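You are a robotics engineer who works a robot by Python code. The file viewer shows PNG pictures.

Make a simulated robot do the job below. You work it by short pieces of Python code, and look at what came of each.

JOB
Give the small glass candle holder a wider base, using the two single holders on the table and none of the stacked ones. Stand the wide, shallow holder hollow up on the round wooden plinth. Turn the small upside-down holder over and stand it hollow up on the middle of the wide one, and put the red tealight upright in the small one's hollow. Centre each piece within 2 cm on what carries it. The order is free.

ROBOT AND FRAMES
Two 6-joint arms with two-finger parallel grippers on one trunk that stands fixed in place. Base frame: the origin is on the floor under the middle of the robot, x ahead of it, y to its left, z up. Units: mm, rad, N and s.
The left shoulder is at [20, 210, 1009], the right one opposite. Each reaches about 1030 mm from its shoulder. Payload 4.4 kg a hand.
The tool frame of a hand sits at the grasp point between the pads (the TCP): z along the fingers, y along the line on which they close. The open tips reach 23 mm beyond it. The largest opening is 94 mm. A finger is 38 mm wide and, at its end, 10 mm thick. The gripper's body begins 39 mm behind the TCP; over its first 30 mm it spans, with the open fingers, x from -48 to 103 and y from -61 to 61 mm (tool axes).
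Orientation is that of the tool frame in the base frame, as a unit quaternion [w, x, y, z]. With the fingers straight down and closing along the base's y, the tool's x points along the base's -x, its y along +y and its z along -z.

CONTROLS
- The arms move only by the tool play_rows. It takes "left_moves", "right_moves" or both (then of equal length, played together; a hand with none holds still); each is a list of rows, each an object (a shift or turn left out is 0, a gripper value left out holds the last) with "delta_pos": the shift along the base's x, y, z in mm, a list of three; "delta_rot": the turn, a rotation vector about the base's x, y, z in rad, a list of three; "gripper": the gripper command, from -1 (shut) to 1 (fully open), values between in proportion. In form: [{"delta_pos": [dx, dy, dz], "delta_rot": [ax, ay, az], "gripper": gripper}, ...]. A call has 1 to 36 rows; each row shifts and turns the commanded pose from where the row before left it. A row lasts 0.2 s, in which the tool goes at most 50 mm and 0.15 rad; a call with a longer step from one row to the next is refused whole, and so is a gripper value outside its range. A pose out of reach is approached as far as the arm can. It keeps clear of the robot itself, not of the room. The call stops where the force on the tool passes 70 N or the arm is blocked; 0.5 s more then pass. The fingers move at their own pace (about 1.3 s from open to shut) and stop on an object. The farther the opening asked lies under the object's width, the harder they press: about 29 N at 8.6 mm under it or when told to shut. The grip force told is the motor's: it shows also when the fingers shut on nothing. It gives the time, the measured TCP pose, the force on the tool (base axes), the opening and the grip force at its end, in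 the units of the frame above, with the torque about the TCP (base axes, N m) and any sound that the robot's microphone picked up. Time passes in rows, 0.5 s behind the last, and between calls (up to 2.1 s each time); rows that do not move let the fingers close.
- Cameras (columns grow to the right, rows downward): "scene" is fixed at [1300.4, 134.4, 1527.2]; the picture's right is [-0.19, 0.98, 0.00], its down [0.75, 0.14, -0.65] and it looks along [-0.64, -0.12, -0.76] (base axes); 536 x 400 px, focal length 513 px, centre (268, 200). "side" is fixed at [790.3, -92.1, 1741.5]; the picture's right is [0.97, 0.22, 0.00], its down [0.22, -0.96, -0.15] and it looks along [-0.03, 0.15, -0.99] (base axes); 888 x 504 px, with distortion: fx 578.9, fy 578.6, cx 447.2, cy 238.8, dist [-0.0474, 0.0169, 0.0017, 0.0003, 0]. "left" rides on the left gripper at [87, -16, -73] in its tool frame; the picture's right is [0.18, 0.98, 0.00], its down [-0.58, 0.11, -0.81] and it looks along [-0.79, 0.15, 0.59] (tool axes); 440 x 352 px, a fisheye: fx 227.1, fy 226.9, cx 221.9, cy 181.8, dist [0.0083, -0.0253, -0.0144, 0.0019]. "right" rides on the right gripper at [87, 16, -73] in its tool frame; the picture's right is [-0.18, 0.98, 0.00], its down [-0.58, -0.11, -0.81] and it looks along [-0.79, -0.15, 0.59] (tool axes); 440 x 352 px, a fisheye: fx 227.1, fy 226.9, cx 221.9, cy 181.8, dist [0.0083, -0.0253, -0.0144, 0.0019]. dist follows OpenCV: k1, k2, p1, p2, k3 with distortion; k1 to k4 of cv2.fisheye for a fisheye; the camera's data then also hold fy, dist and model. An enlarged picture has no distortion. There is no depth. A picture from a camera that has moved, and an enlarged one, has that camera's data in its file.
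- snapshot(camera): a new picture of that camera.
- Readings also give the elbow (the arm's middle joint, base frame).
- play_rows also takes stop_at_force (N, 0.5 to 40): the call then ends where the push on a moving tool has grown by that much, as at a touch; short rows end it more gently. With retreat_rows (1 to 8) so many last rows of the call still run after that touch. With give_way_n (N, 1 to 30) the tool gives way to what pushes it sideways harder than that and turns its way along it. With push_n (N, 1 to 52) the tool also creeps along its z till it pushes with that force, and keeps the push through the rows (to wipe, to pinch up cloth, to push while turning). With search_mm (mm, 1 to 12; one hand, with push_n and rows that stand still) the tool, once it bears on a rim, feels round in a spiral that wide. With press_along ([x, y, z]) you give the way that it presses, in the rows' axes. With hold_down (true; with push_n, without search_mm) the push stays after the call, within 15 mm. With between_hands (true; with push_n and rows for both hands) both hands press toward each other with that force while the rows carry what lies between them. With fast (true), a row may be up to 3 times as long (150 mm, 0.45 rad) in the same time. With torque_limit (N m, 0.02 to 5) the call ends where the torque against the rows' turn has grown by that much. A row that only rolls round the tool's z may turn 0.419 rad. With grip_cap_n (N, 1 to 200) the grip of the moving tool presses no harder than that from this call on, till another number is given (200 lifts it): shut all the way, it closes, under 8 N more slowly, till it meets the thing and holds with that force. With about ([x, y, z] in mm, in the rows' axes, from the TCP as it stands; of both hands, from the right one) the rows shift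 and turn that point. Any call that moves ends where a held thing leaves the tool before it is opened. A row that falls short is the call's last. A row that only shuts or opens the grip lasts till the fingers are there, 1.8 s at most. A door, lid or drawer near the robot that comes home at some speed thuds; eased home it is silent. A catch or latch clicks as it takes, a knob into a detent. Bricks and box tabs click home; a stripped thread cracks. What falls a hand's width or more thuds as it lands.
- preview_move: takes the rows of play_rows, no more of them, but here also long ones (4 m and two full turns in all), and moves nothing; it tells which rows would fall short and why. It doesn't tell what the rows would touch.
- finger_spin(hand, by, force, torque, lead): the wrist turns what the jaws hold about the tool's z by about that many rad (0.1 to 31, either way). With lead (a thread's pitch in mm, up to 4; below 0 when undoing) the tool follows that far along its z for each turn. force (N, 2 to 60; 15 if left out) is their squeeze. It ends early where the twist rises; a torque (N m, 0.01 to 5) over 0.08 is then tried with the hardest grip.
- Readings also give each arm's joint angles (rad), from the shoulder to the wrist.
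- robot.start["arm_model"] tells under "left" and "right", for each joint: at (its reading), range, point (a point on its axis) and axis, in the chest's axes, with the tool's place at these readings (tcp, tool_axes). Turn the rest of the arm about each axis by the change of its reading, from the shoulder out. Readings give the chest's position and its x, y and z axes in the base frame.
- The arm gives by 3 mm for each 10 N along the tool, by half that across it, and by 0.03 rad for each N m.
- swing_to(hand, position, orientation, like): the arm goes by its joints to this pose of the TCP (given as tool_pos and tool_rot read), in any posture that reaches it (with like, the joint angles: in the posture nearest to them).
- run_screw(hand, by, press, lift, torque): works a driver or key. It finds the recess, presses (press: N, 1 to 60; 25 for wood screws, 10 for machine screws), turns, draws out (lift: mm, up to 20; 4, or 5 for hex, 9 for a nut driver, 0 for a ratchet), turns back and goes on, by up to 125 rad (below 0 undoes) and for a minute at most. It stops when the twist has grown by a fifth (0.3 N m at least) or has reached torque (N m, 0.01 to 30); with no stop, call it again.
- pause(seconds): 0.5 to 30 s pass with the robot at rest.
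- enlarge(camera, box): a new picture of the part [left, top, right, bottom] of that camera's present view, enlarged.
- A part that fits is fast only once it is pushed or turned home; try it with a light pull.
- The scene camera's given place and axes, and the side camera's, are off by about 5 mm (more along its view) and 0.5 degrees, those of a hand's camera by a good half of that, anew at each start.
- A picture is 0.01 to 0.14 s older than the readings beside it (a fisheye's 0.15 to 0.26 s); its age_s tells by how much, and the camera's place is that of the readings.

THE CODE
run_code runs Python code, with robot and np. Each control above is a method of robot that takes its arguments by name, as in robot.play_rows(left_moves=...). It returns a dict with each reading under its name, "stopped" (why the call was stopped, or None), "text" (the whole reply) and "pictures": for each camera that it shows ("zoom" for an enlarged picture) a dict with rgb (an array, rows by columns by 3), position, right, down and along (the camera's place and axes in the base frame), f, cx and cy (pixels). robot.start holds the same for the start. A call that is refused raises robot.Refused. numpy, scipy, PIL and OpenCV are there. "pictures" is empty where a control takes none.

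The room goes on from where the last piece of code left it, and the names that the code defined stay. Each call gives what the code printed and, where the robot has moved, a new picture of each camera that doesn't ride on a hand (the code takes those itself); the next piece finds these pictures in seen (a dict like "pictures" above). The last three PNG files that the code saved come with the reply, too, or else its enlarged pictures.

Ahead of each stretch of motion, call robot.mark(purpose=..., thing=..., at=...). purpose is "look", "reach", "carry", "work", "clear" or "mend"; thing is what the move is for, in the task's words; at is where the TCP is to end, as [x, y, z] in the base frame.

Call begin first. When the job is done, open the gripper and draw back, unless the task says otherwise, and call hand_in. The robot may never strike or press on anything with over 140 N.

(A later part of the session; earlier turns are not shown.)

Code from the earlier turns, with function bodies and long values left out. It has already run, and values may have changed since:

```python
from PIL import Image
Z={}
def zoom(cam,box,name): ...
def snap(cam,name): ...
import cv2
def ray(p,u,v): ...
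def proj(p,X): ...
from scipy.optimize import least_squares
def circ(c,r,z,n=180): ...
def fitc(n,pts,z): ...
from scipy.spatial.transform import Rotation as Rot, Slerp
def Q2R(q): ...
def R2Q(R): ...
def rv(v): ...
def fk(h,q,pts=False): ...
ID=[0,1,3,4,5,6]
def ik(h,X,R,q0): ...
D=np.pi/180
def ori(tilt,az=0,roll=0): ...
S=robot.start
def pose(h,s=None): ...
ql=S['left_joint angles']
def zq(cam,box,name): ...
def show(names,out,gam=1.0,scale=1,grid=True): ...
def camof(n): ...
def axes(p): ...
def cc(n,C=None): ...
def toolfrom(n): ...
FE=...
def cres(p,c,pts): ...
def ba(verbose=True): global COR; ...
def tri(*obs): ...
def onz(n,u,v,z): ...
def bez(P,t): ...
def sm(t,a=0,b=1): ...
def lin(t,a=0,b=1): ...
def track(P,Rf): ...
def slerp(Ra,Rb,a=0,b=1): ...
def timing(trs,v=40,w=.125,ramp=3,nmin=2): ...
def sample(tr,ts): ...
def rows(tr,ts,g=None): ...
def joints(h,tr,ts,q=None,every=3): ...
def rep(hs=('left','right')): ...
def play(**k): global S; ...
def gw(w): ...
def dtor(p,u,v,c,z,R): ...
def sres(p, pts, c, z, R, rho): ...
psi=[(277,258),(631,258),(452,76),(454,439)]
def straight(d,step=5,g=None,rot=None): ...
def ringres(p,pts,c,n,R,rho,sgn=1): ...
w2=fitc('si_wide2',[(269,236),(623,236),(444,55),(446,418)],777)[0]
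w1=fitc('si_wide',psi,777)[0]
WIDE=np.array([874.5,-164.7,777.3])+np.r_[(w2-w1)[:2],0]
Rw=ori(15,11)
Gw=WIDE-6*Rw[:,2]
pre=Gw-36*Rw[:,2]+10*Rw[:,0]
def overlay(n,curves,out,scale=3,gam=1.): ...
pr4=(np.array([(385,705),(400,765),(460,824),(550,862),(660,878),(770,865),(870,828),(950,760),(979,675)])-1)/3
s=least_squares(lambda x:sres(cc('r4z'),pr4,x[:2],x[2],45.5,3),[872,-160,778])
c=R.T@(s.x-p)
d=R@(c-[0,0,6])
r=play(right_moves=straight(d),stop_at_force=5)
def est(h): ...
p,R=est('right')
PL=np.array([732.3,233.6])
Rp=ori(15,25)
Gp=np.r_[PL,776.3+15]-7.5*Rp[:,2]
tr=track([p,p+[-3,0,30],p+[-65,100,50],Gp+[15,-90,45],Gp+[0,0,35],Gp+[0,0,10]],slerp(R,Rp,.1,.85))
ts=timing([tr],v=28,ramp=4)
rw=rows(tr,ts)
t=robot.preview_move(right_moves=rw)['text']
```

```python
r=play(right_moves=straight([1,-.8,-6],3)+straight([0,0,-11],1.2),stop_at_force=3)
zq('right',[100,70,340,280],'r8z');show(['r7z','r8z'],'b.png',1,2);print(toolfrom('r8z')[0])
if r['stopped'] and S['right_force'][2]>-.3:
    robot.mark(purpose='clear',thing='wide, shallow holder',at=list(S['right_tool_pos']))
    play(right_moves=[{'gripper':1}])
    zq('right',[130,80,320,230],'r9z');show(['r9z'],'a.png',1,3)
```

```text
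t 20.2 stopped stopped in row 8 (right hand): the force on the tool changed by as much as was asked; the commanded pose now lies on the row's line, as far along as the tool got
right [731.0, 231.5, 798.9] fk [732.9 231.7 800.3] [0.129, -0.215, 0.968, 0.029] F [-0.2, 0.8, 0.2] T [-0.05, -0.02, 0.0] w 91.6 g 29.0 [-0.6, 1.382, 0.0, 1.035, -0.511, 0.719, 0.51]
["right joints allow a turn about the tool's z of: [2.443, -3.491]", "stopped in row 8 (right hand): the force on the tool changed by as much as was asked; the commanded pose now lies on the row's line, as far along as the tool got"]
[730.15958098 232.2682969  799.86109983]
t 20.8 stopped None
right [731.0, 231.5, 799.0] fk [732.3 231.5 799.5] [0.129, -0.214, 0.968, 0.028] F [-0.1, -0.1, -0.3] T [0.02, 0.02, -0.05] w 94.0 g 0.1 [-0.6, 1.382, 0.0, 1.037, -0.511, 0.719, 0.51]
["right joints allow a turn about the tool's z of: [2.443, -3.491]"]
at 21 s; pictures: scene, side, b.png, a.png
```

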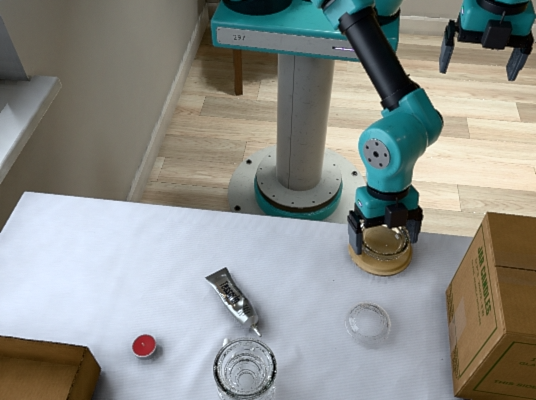

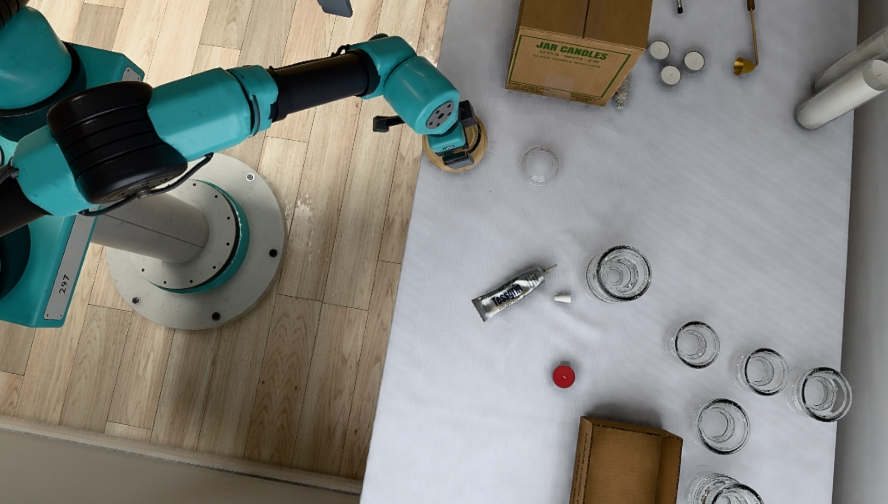

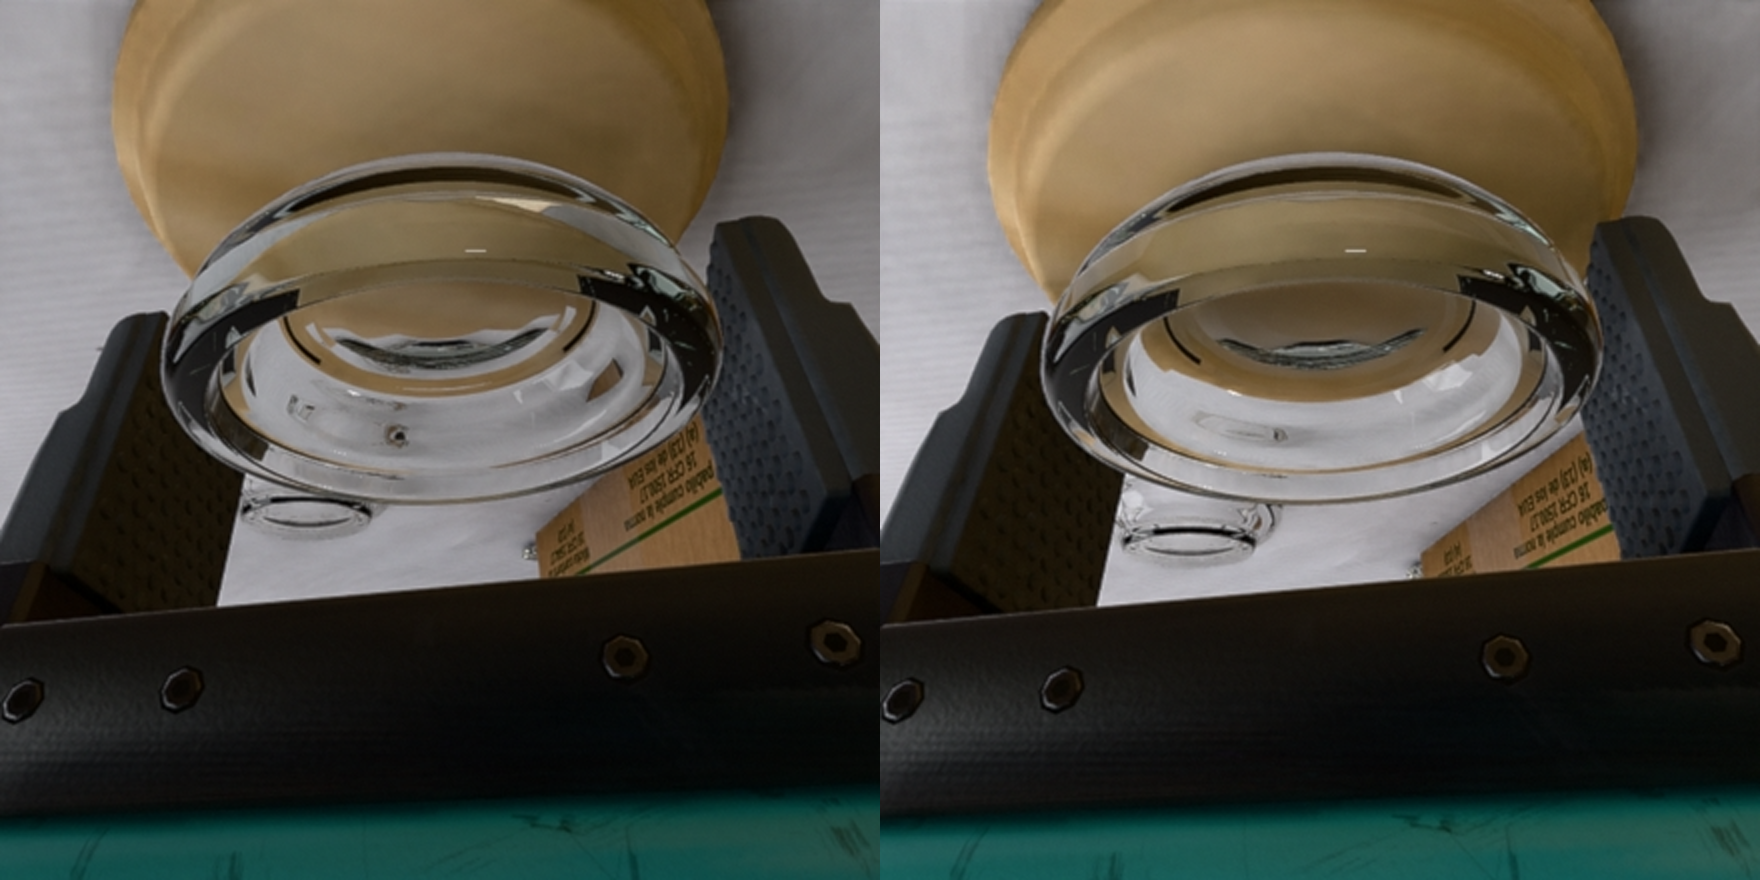

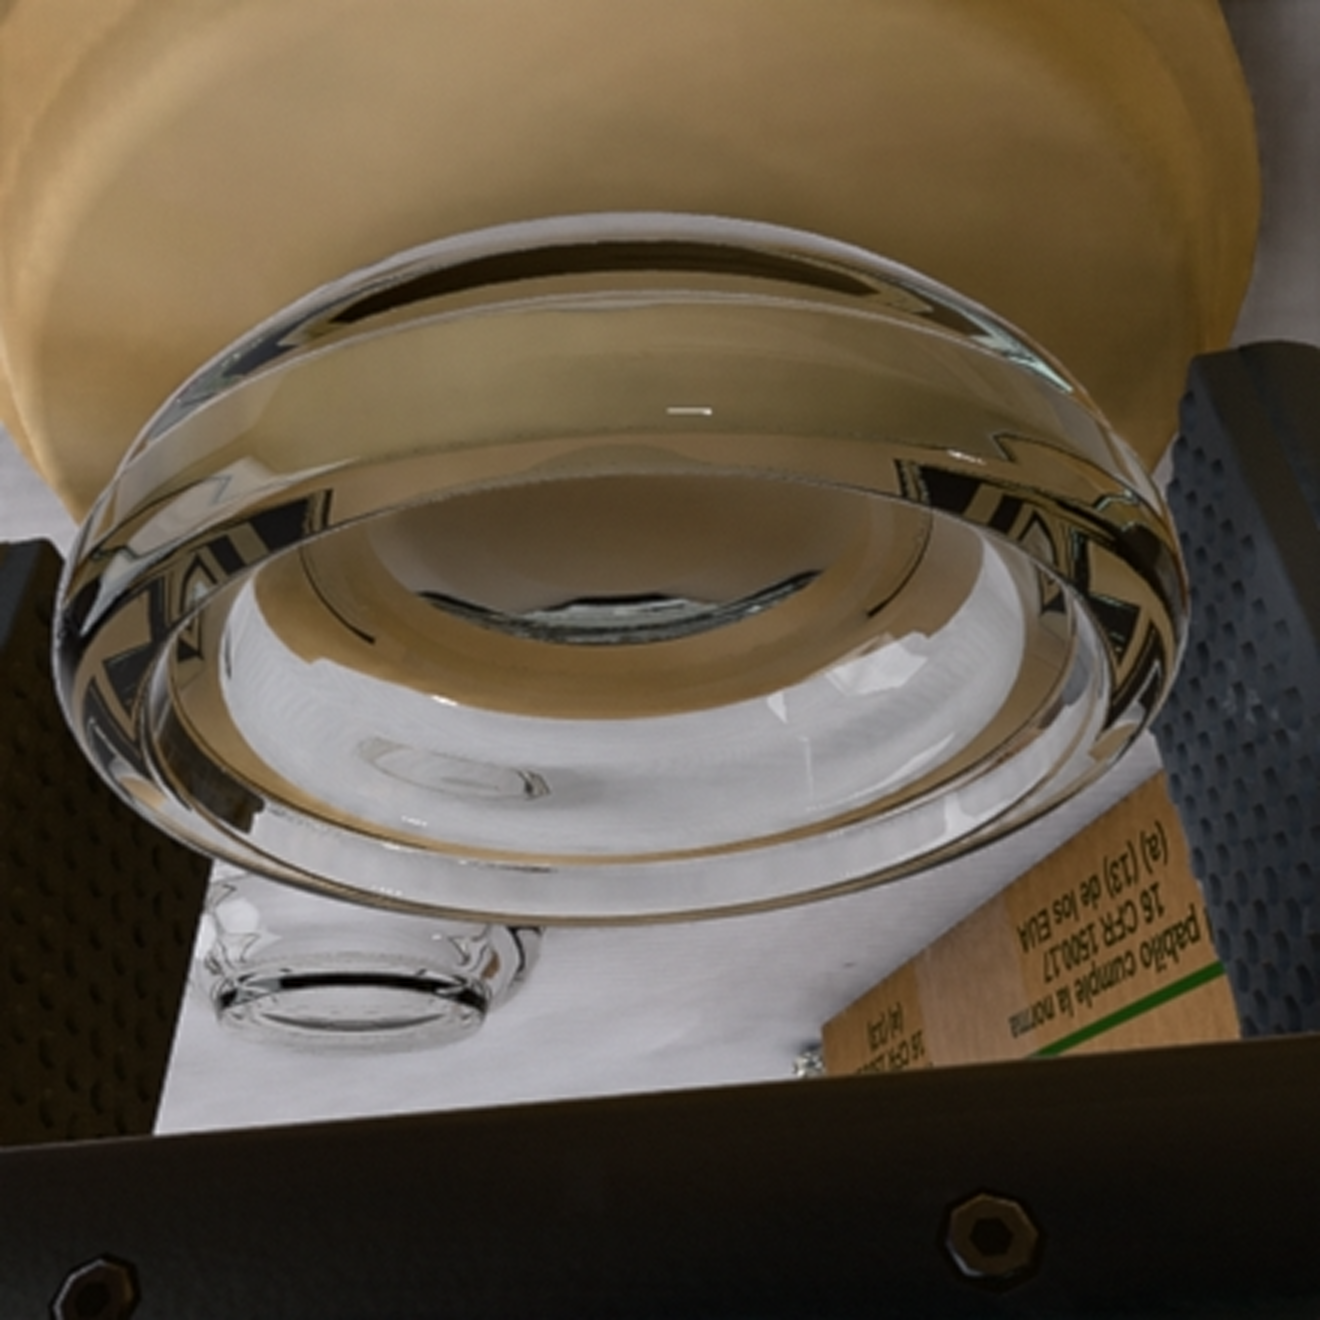

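```python
SM=np.array([888.3,220.8]);TZ=750.3
Rs=ori(8,0);Gs=np.array([888.3+2,220.8,TZ+26.5]);qs,e=ik('left',Gs,Rs,ql);print('pick',qs.round(2),e)
aL=Rs.T@np.array([0,0,-1.])
def hand_over(H,el,az,roll,sgn):
    # el: elevation of the hollow's direction, az: its heading off -y
    B=rv([0,0,az*D])@rv([-(90+el)*D,0,0])@rv([0,0,-roll*D])
    RL=B@Rs;a=RL@aL;z=-a;x=sgn*RL[:,1];RR=np.stack([x,np.cross(z,x),z],1)
    return H-26*a,RL,H+15*a,RR,a
qr=S['right_joint angles']
for H in ([680,60,980],[720,60,950],[650,40,1000]):
  for el,az in ((0,0),(0,15),(15,0)):
    for roll in (-45,0,45):
        pL,RL,pR,RR,a=hand_over(np.array(H,float),el,az,roll,1)
        q1,e1=ik('left',pL,RL,[0,.8,0,1.5,-1.5,1.2,0]);q1b,e1b=ik('left',pL,RL,[0,.8,0,1.5,1.5,1.2,0])
        if q1[5]<0 or e1>1:q1,e1=q1b,e1b
        out=[]
        for sg in (1,-1):
            pL,RL,pR,RR,a=hand_over(np.array(H,float),el,az,roll,sg)
            q2,e2=ik('right',pR,RR,[0,.8,0,1.5,1.5,1.2,0]);out+=[q2[ID].round(2) if sg==1 else q2[4:].round(2),round(e2)]
        print(H,el,az,roll,'L',q1[ID].round(2),round(e1),'R',*out,'xR(+)',(-RR[:,0]).round(1))
for az in (0,30,60,90,120,150,-60): print(az,*[np.round(x,2) for x in ik('right',np.array([733,232.5,815]),ori(0,az),qr)])
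```

```text
pick [-0.04  1.48  0.    0.4  -0.39  1.15  0.16] 3.6586893012033884e-13
[680, 60, 980] 0 0 -45 L [0.05 0.87 1.43 1.26 1.24 0.09] 0 R [-0.12  0.99  1.34  1.39  1.25 -1.5 ] 0 [1.39 1.25 1.65] 0 xR(+) [-0.7  0.  -0.7]
[680, 60, 980] 0 0 0 L [ 0.07  0.88  1.45  1.37  1.28 -0.76] 0 R [-0.12  0.99  1.34  1.39  1.25 -2.28] 0 [1.39 1.25 0.86] 0 xR(+) [ 0.  0. -1.]
[680, 60, 980] 0 0 45 L [ 0.08  0.92  1.41  1.4   1.38 -1.56] 0 R [-0.12  0.99  1.32  1.36  1.26 -3.  ] 9 [1.39 1.25 0.07] 0 xR(+) [ 0.7  0.  -0.7]
[680, 60, 980] 0 15 -45 L [ 0.06  0.8   1.6   1.5   1.04 -0.09] 0 R [-0.13  1.07  1.14  1.21  1.48 -1.34] 0 [1.21 1.48 1.8 ] 0 xR(+) [-0.7 -0.2 -0.7]
[680, 60, 980] 0 15 0 L [ 0.08  0.82  1.63  1.62  1.11 -0.97] 0 R [-0.13  1.07  1.14  1.21  1.48 -2.13] 0 [1.21 1.48 1.01] 0 xR(+) [-0.  0. -1.]
[680, 60, 980] 0 15 45 L [ 0.1   0.86  1.6   1.63  1.22 -1.77] 0 R [-0.13  1.07  1.14  1.21  1.48 -2.92] 0 [1.21 1.48 0.23] 0 xR(+) [ 0.7  0.2 -0.7]
[680, 60, 980] 15 0 -45 L [ 0.09  0.95  1.41  1.44  1.43 -0.  ] 0 R [-0.17  0.92  1.35  1.17  1.07 -1.33] 0 [1.17 1.07 1.81] 0 xR(+) [-0.7 -0.2 -0.7]
[680, 60, 980] 15 0 0 L [ 0.11  0.97  1.43  1.54  1.48 -0.83] 0 R [-0.17  0.92  1.35  1.17  1.07 -2.12] 0 [1.17 1.07 1.02] 0 xR(+) [ 0.  -0.3 -1. ]
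[680, 60, 980] 15 0 45 L [ 0.11  1.01  1.39  1.57  1.59 -1.62] 0 R [-0.14  0.91  1.49  1.4   1.01  3.  ] 48 [1.17 1.07 0.24] 0 xR(+) [ 0.7 -0.2 -0.7]
[720, 60, 950] 0 0 -45 L [0.06 0.97 1.27 1.24 1.26 0.14] 0 R [-0.1   1.1   1.17  1.36  1.28 -1.43] 0 [1.36 1.28 1.71] 0 xR(+) [-0.7  0.  -0.7]
[720, 60, 950] 0 0 0 L [ 0.08  0.99  1.29  1.34  1.3  -0.71] 0 R [-0.1   1.1   1.17  1.36  1.28 -2.22] 0 [1.36 1.28 0.92] 0 xR(+) [ 0.  0. -1.]
[720, 60, 950] 0 0 45 L [ 0.09  1.03  1.25  1.39  1.4  -1.5 ] 0 R [-0.1   1.1   1.17  1.35  1.28 -3.  ] 0 [1.36 1.28 0.14] 0 xR(+) [ 0.7  0.  -0.7]
[720, 60, 950] 0 15 -45 L [ 0.07  0.9   1.46  1.47  1.05 -0.04] 0 R [-0.11  1.19  0.94  1.2   1.53 -1.27] 0 [1.2  1.53 1.87] 0 xR(+) [-0.7 -0.2 -0.7]
[720, 60, 950] 0 15 0 L [ 0.09  0.92  1.48  1.59  1.11 -0.92] 0 R [-0.11  1.19  0.94  1.2   1.53 -2.06] 0 [1.2  1.53 1.08] 0 xR(+) [-0.  0. -1.]
[720, 60, 950] 0 15 45 L [ 0.11  0.96  1.45  1.61  1.23 -1.71] 0 R [-0.11  1.19  0.94  1.2   1.53 -2.84] 0 [1.2  1.53 0.3 ] 0 xR(+) [ 0.7  0.2 -0.7]
[720, 60, 950] 15 0 -45 L [0.1  1.05 1.24 1.43 1.45 0.06] 0 R [-0.15  1.03  1.19  1.13  1.11 -1.28] 0 [1.13 1.11 1.86] 0 xR(+) [-0.7 -0.2 -0.7]
[720, 60, 950] 15 0 0 L [ 0.11  1.07  1.26  1.53  1.49 -0.77] 0 R [-0.15  1.03  1.19  1.13  1.11 -2.07] 0 [1.13 1.11 1.07] 0 xR(+) [ 0.  -0.3 -1. ]
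[720, 60, 950] 15 0 45 L [ 0.12  1.11  1.22  1.56  1.59 -1.55] 0 R [-0.12  1.    1.36  1.39  1.02  3.  ] 55 [1.13 1.11 0.29] 0 xR(+) [ 0.7 -0.2 -0.7]
[650, 40, 1000] 0 0 -45 L [0.01 0.8  1.54 1.3  1.2  0.05] 0 R [-0.1   0.9   1.47  1.39  1.25 -1.54] 0 [1.39 1.25 1.61] 0 xR(+) [-0.7  0.  -0.7]
[650, 40, 1000] 0 0 0 L [ 0.03  0.82  1.56  1.4   1.25 -0.81] 0 R [-0.1   0.9   1.47  1.39  1.25 -2.32] 0 [1.39 1.25 0.82] 0 xR(+) [ 0.  0. -1.]
[650, 40, 1000] 0 0 45 L [ 0.05  0.85  1.53  1.44  1.35 -1.61] 0 R [-0.11  0.91  1.43  1.34  1.26 -3.  ] 15 [1.39 1.25 0.03] 0 xR(+) [ 0.7  0.  -0.7]
[650, 40, 1000] 0 15 -45 L [ 0.03  0.74  1.71  1.56  1.02 -0.14] 0 R [-0.12  0.98  1.28  1.21  1.47 -1.39] 0 [1.21 1.47 1.75] 0 xR(+) [-0.7 -0.2 -0.7]
[650, 40, 1000] 0 15 0 L [ 0.05  0.76  1.73  1.67  1.09 -1.02] 0 R [-0.12  0.98  1.28  1.21  1.47 -2.18] 0 [1.21 1.47 0.96] 0 xR(+) [-0.  0. -1.]
[650, 40, 1000] 0 15 45 L [ 0.06  0.8   1.71  1.68  1.21 -1.82] 0 R [-0.12  0.98  1.28  1.21  1.47 -2.96] 0 [1.21 1.47 0.18] 0 xR(+) [ 0.7  0.2 -0.7]
[650, 40, 1000] 15 0 -45 L [ 0.06  0.88  1.53  1.48  1.4  -0.06] 0 R [-0.16  0.84  1.47  1.17  1.07 -1.37] 0 [1.17 1.07 1.77] 0 xR(+) [-0.7 -0.2 -0.7]
[650, 40, 1000] 15 0 0 L [ 0.07  0.91  1.55  1.57  1.46 -0.89] 0 R [-0.16  0.84  1.47  1.17  1.07 -2.15] 0 [1.17 1.07 0.99] 0 xR(+) [ 0.  -0.3 -1. ]
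[650, 40, 1000] 15 0 45 L [ 0.08  0.94  1.52  1.59  1.57 -1.68] 0 R [-0.13  0.83  1.58  1.38  1.02  3.  ] 44 [1.17 1.07 0.2 ] 0 xR(+) [ 0.7 -0.2 -0.7]
0 [-0.6   1.55  0.    0.56 -0.3   1.25  0.73] 0.0
30 [-0.6   1.55  0.    0.56 -0.3   1.25  0.21] 0.0
60 [-0.6   1.55  0.    0.56 -0.3   1.25 -0.32] 0.0
90 [-0.6   1.55  0.    0.56 -0.3   1.25 -0.84] 0.0
120 [-0.6   1.55  0.    0.56 -0.3   1.25 -1.36] 0.0
150 [-0.6   1.55  0.    0.56 -0.3   1.25 -1.89] 0.0
-60 [-0.6   1.55  0.    0.56 -0.3   1.25  1.78] 0.0
at 21 s; pictures: none, as the robot has not moved
```

```python
def longrows(poses):
    return [{'delta_pos':(b[0]-a[0]).tolist(),'delta_rot':Rot.from_matrix(b[1]@a[1].T).as_rotvec().tolist()} for a,b in zip(poses,poses[1:])]
H=np.array([700,50,950.])
r0=est('right');l0=est('left')
for th,dl in ((8,-2),(7,0),(6,2),(5,4),(4,7),(5,2)):
    Rs=ori(th,0);aL=Rs.T@np.array([0,0,-1.])
    Gs=np.array([SM[0]-dl-22.6*np.sin(th*D),SM[1],TZ+22.6*np.cos(th*D)+18.6*np.sin(th*D)])
    pL,RL,pR,RR,a=hand_over(H,0,0,-45,1);W=(pR+70*a,RR)
    L=[l0,l0,l0,(Gs+[-30,0,80],Rs),(Gs,Rs),(Gs+[-30,0,80],Rs),(pL,RL),(pL,RL)]
    Rr=[r0,(r0[0]+[0,0,60],r0[1]),W,W,W,W,W,(pR,RR)]
    print(th,dl,ik('left',Gs,Rs,ql)[0].round(2),robot.preview_move(left_moves=longrows(L),right_moves=longrows(Rr))['text'])
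```

```text
8 -2 [-0.04  1.45  0.    0.49 -0.4   1.11  0.18] every row is in reach
7 0 [-0.04  1.46  0.    0.45 -0.39  1.14  0.17] every row is in reach
6 2 [-0.04  1.48  0.    0.41 -0.38  1.18  0.16] every row is in reach
5 4 [-0.04  1.51  0.    0.33 -0.37  1.24  0.14] every row is in reach
4 7 [-0.04  1.54  0.    0.27 -0.37  1.29  0.12] every row is in reach
5 2 [-0.04  1.54  0.    0.27 -0.37  1.27  0.13] left hand would fall short: row 4 (row 4: the arm is stretched; short by 3.0 mm and 0.0 rad; no clear posture reaches the last pose from here)
at 21 s; pictures: scene, side
```

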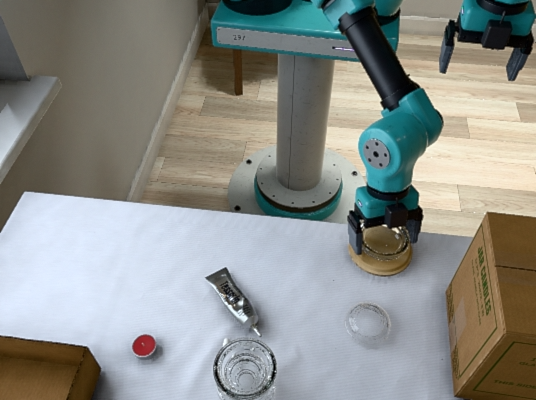

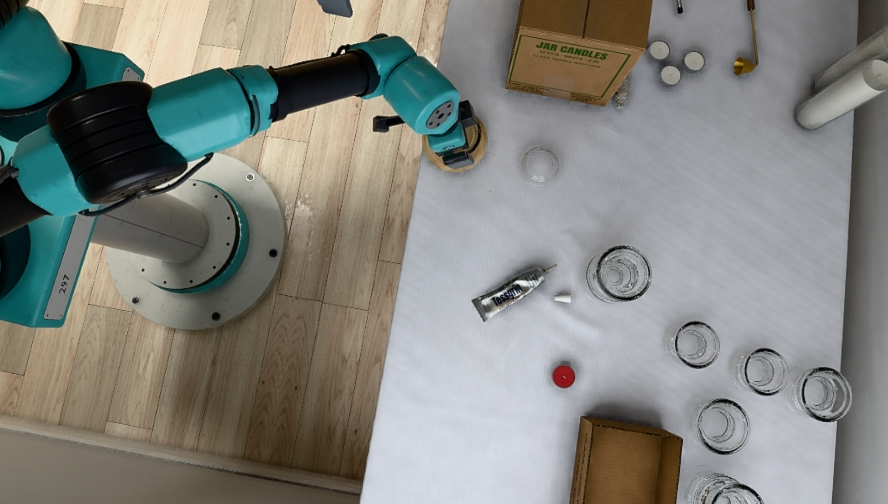

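```python
th,dl=6,2;Rs=ori(th,0);aL=Rs.T@np.array([0,0,-1.])
Gs=np.array([SM[0]-dl-22.6*np.sin(th*D),SM[1],TZ+22.6*np.cos(th*D)+18.6*np.sin(th*D)])
pL,RL,pR,RR,a=hand_over(H,0,0,-45,1);W=pR+50*a
p,R=r0
tr=track([p,p+[0,0,25],p+[0,0,45],p+[0,0,70],p+[-10,-100,125],W],slerp(R,RR,.45,1));ts=timing([tr],v=30,w=.14)
q=joints('right',tr,ts,every=2);rw=rows(tr,ts,1);t=robot.preview_move(right_moves=rw)['text'];print(len(rw),t);assert 'every row' in t
robot.mark(purpose='clear',thing='wide, shallow holder',at=W.tolist())
r=play(right_moves=rw);assert not r['stopped']
p,R=est('left');pre=Gs+[-6,0,34]
tr=track([p,p+[90,-110,-30],pre+[-110,0,140],pre+[-15,0,55],pre],slerp(R,Rs,0,.8));ts=timing([tr],v=40)
joints('left',tr,ts);lw=rows(tr,ts,1)+[{}];t=robot.preview_move(left_moves=lw)['text'];print(len(lw),t);assert 'every row' in t
robot.mark(purpose='reach',thing='small upside-down holder',at=Gs.tolist())
play(left_moves=lw)
zq('left',[130,60,310,210],'l2z');print(toolfrom('l2z')[0],pre)
overlay('l2z',[circ(SM,38.3,753,90),circ(SM,25,774,90)],'a.png',3,1.3)
```

```text
right 0 [731. 232. 799.] [-0.6   1.38  1.05 -0.52  0.71  0.52] err 0.0 elb [ 406.   22. 1145.] wr [689. 212. 970.]
right 2 [731. 232. 822.] [-0.61  1.35  1.05 -0.5   0.74  0.5 ] err 0.0 elb [ 403.   19. 1158.] wr [689. 212. 993.]
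right 4 [730. 226. 862.] [-0.6   1.27  1.1  -0.4   0.68  0.41] err 0.0 elb [3.980e+02 1.000e+00 1.193e+03] wr [ 688.  189. 1030.]
right 6 [729. 214. 873.] [-0.55  1.2   1.17 -0.02  0.51  0.02] err 0.0 elb [ 405.  -33. 1214.] wr [ 689.  134. 1025.]
right 8 [728. 199. 884.] [-0.47  1.16  1.15  0.53  0.52 -0.55] err 0.0 elb [ 418.  -71. 1218.] wr [ 692.   80. 1011.]
right 10 [725. 176. 897.] [-0.36  1.14  1.15  0.97  0.67 -1.02] err 0.0 elb [ 434. -115. 1210.] wr [699.  28. 989.]
right 12 [721. 139. 912.] [-0.26  1.13  1.16  1.23  0.91 -1.3 ] err 0.0 elb [ 448. -160. 1198.] wr [705. -29. 964.]
right 14 [714.  86. 928.] [-0.16  1.11  1.2   1.34  1.13 -1.43] err 0.0 elb [ 453. -204. 1192.] wr [708. -90. 947.]
right 16 [707.  32. 941.] [-0.08  1.07  1.24  1.35  1.26 -1.47] err 0.0 elb [ 450. -242. 1197.] wr [ 706. -145.  945.]
right 18 [701.  -9. 949.] [-0.03  1.03  1.27  1.32  1.32 -1.48] err 0.0 elb [ 444. -268. 1204.] wr [ 701. -186.  949.]
right 19 [700. -15. 950.] [-0.02  1.03  1.28  1.32  1.32 -1.48] err 0.0 elb [ 442. -272. 1206.] wr [ 700. -192.  950.]
19 every row is in reach
t 25.1 stopped None
right [698.1, -13.5, 949.4] fk [699.6 -13.4 949.2] [0.269, -0.275, 0.652, 0.653] F [-0.8, 0.2, -0.6] T [0.02, 0.0, -0.03] w 94.0 g 0.0 [-0.023, 1.03, 0.0, 1.272, 1.314, 1.328, -1.485]
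["right joints allow a turn about the tool's z of: [4.363, -1.396]"]
left 0 [ 562.  331. 1059.] [-0.05  0.35  1.87 -0.42  0.98  0.3 ] err 0.0 elb [ 222.  345. 1411.] wr [ 562.  331. 1236.]
left 3 [ 606.  283. 1043.] [-0.12  0.47  1.78 -0.42  0.98  0.37] err 0.0 elb [ 266.  319. 1393.] wr [ 605.  283. 1220.]
left 6 [697. 227. 995.] [-0.15  0.7   1.53 -0.43  0.97  0.4 ] err 0.0 elb [ 350.  275. 1337.] wr [ 691.  227. 1172.]
left 9 [792. 221. 924.] [-0.11  0.95  1.2  -0.43  0.98  0.34] err 0.0 elb [ 424.  248. 1247.] wr [ 776.  221. 1100.]
left 12 [866. 221. 838.] [-0.07  1.27  0.73 -0.4   1.09  0.23] err 0.0 elb [ 479.  214. 1113.] wr [ 848.  221. 1014.]
left 14 [878. 221. 809.] [-0.06  1.37  0.58 -0.39  1.14  0.19] err 0.0 elb [ 487.  204. 1068.] wr [859. 221. 985.]
15 every row is in reach
t 28.4 stopped None
left [878.2, 219.4, 808.5] fk [878.8 220.4 807.7] [0.054, 0.001, 0.999, 0.0] F [0.1, -0.7, 1.2] T [0.0, 0.03, -0.01] w 94.0 g 0.0 [-0.056, 1.372, 0.0, 0.572, -0.393, 1.134, 0.194]
["left joints allow a turn about the tool's z of: [3.142, -2.793]"]
[878.40020994 219.75349045 807.30839376] [877.93765673 220.8        808.72042425]
at 28 s; pictures: scene, side, a.png
```

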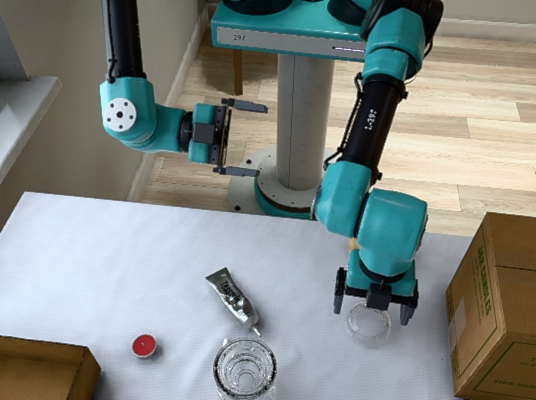

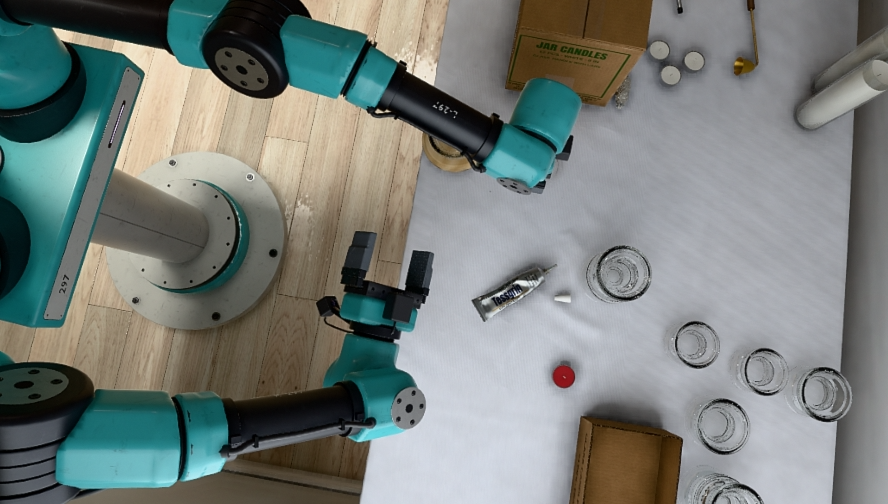

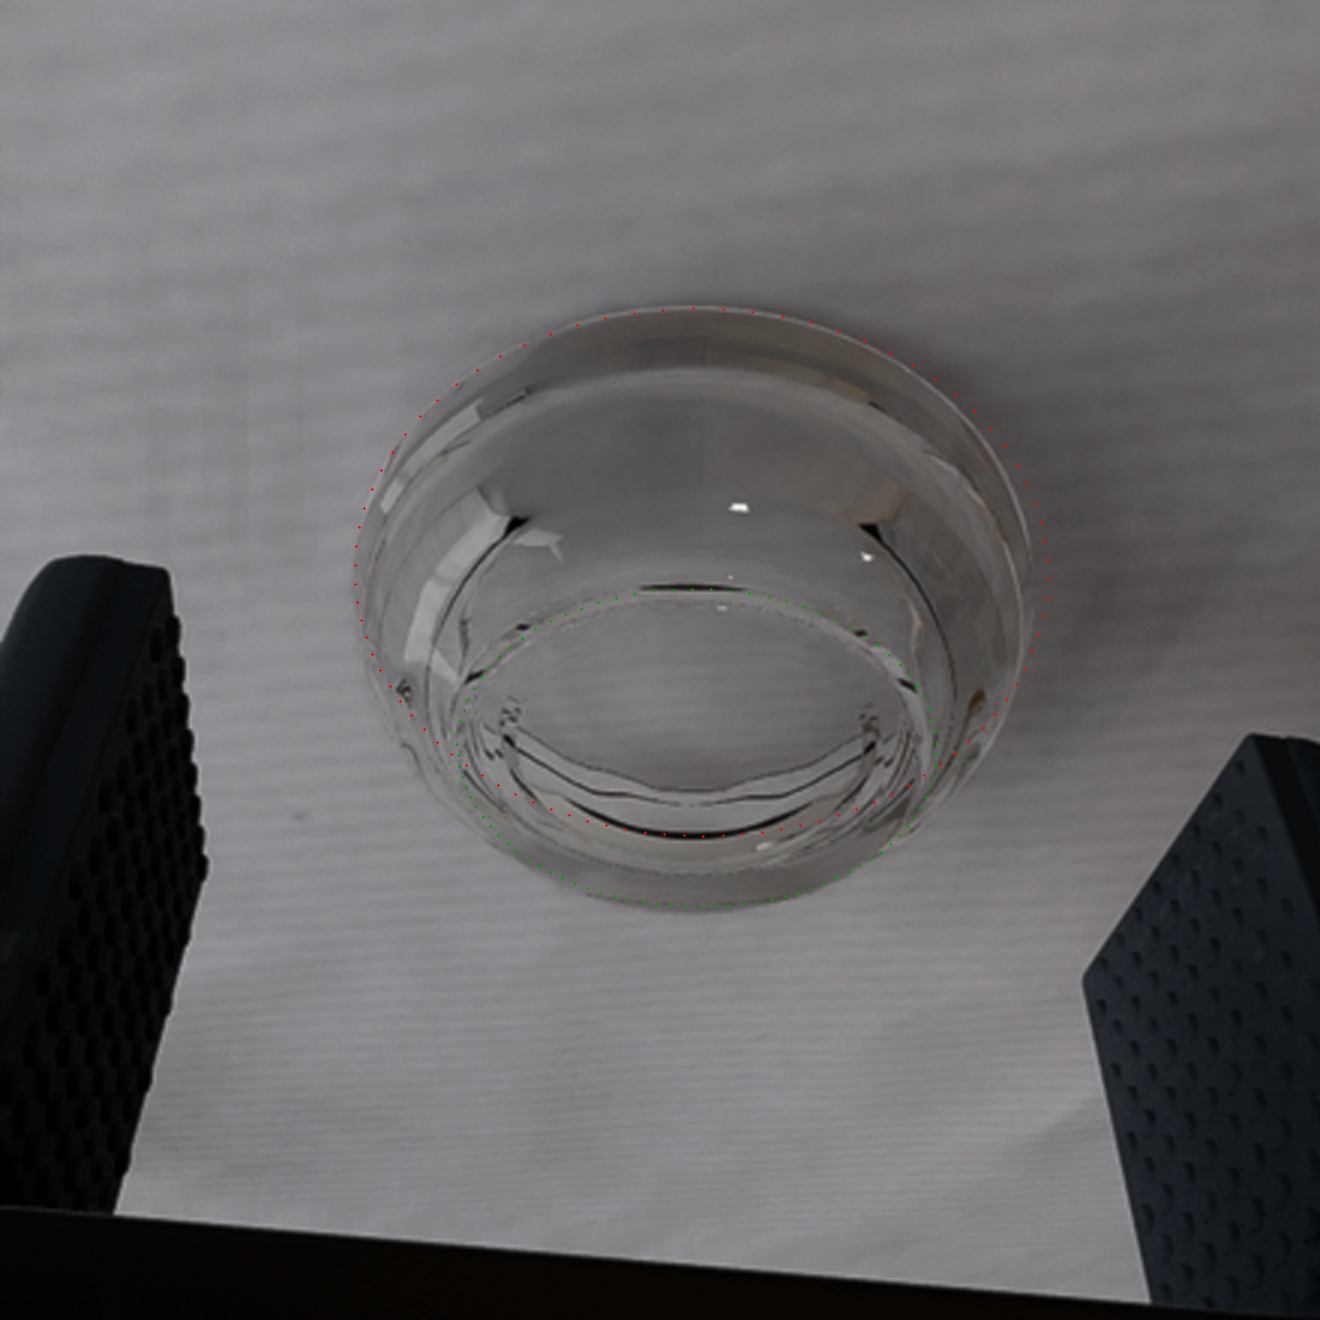

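```python
pl2=(np.array([(356,585),(385,470),(460,383),(570,324),(700,306),(830,329),(940,392),(1010,485),(1034,590)])-1)/3
s=least_squares(lambda x:sres(cc('l2z'),pl2,x[:2],x[2],38.3,2.5),[888,220,753]);p,R=toolfrom('l2z');print(s.x.round(1),s.fun.round(1))
d=Gs-p+[0,-.9,0];print(d)
r=play(left_moves=straight(d+[0,0,5],5,g=gw(88))+straight([0,0,-10],1.0),stop_at_force=3)
zq('left',[110,80,330,250],'l3z');print(toolfrom('l3z')[0],Gs);show(['l3z'],'a.png',1,3)
zq('scene',[320,270,430,360],'sc4');show(['sc4'],'b.png',1,2)
```

```text
[890.9 220.6 749.7] [ 0.2 -0.2 -0.2  0.1  0.2  0.1 -0.  -0.3  0.1]
[  5.53744679   0.14650955 -32.58796951]
t 31.9 stopped stopped in row 15 (left hand): the force on the tool changed by as much as was asked; the commanded pose now lies on the row's line, as far along as the tool got
left [883.3, 220.2, 774.7] fk [883.9 220.6 774.4] [0.054, 0.0, 0.999, 0.0] F [-0.6, -0.6, 0.7] T [0.01, 0.0, -0.01] w 88.1 g 0.0 [-0.042, 1.473, 0.0, 0.426, -0.384, 1.171, 0.161]
["left joints allow a turn about the tool's z of: [3.142, -2.793]", "stopped in row 15 (left hand): the force on the tool changed by as much as was asked; the commanded pose now lies on the row's line, as far along as the tool got"]
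[883.92431269 220.33114423 774.10957257] [883.93765673 220.8        774.72042425]
at 32 s; pictures: scene, side, a.png, b.png
```

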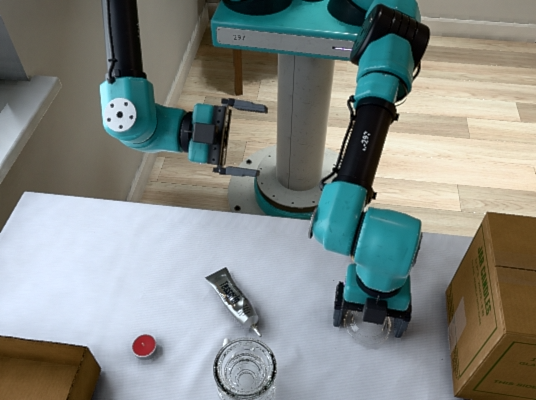

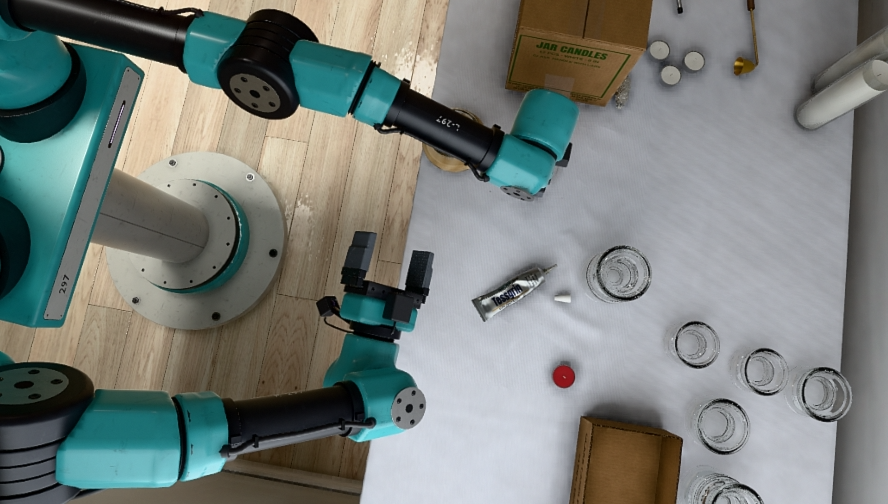

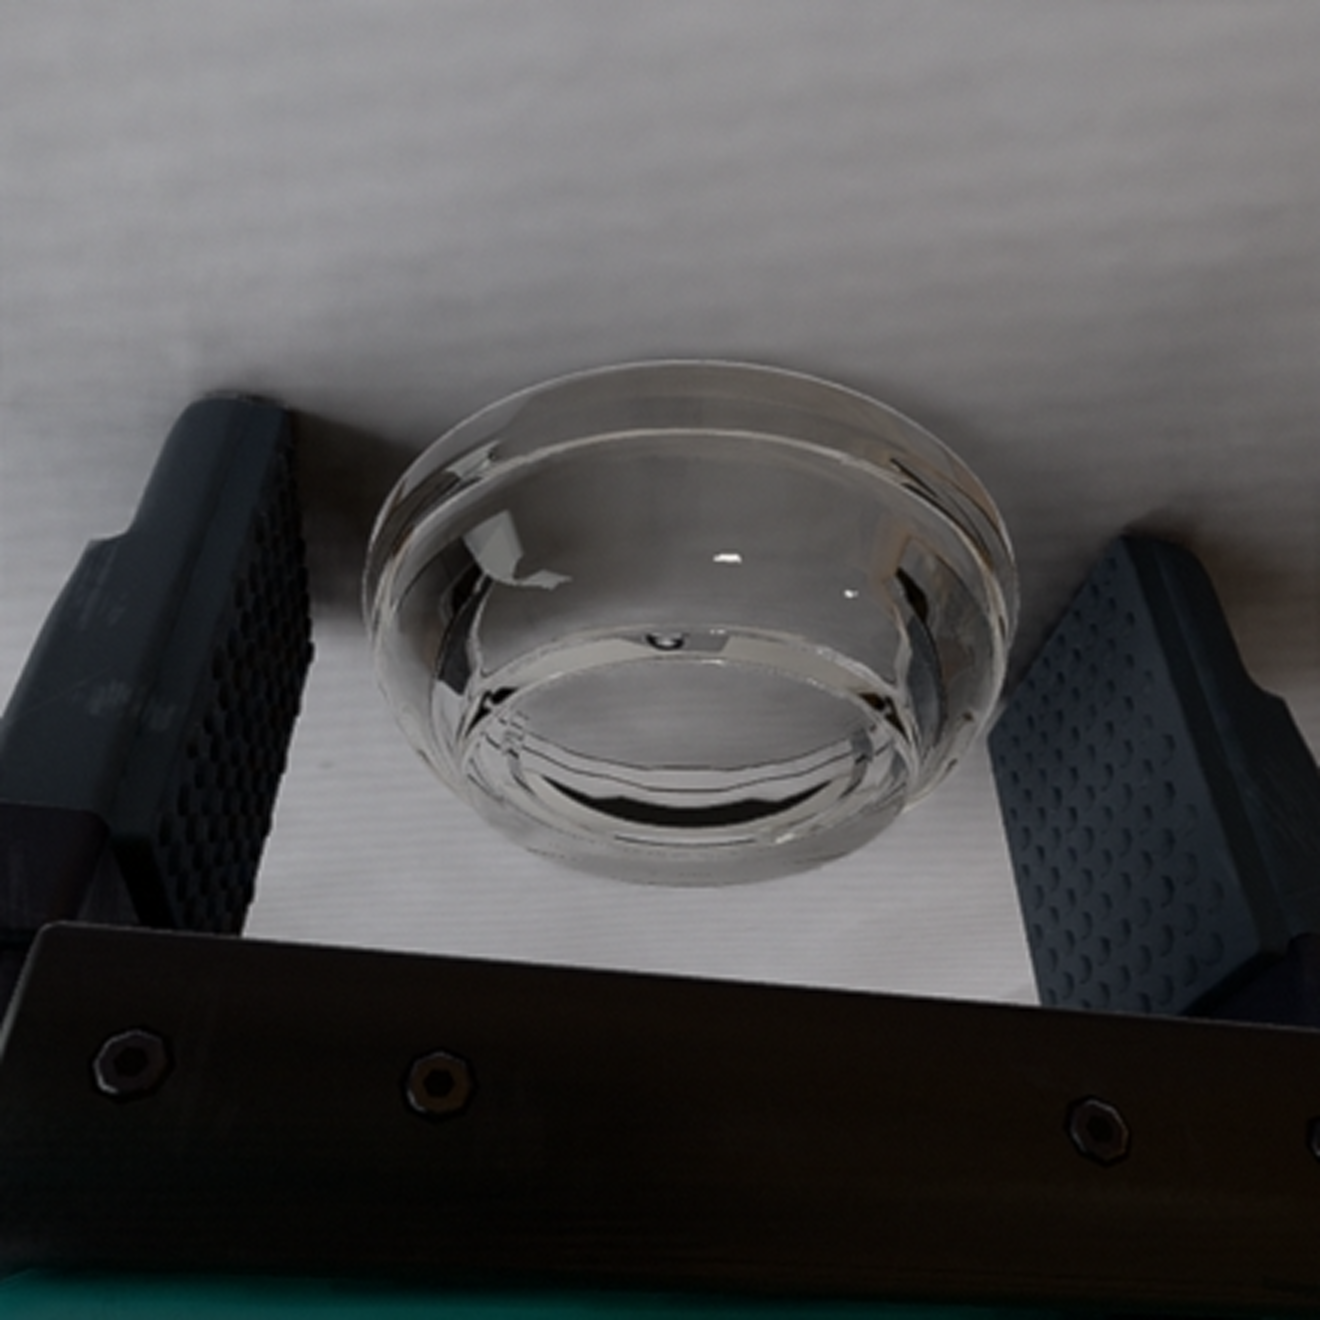

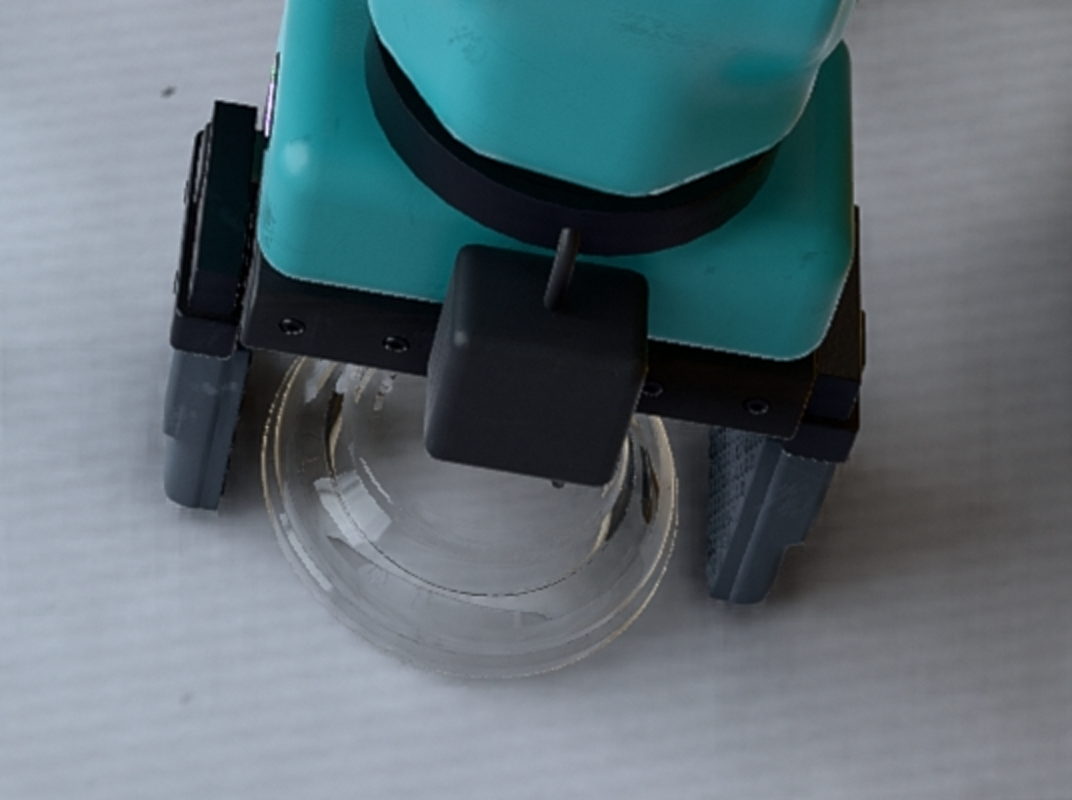

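```python
play(left_moves=[{'gripper':-1}]*2)
zq('left',[110,80,330,250],'l4z');print(toolfrom('l4z')[0])
assert 72<S['left_gripper_width']<80
robot.mark(purpose='carry',thing='small upside-down holder',at=pL.tolist())
play(left_moves=[{'delta_pos':[-.2*z,0,z]} for z in (1.5,3,3,2.5,0)])
zq('left',[110,80,330,250],'l5z');print(toolfrom('l5z')[0]);show(['l4z','l5z'],'a.png',.8,2)
```

```text
t 32.9 stopped None
left [884.5, 219.8, 776.0] fk [884.8 220.4 774.5] [0.054, 0.002, 0.999, 0.0] F [0.0, 0.5, -0.6] T [0.01, 0.01, -0.03] w 73.9 g 28.9 [-0.042, 1.485, 0.0, 0.398, -0.38, 1.185, 0.154]
["left joints allow a turn about the tool's z of: [3.142, -2.793]"]
[884.74844484 220.90002683 774.58627466]
t 34.0 stopped None
left [880.8, 222.1, 786.0] fk [882.2 221.6 785.1] [0.054, 0.002, 0.999, -0.001] F [-0.2, 0.6, -1.6] T [0.01, -0.02, -0.03] w 73.9 g 28.5 [-0.045, 1.433, 0.0, 0.489, -0.387, 1.15, 0.173]
["left joints allow a turn about the tool's z of: [3.142, -2.793]"]
[881.68140666 220.87480415 786.08644971]
at 34 s; pictures: scene, side, a.png
```

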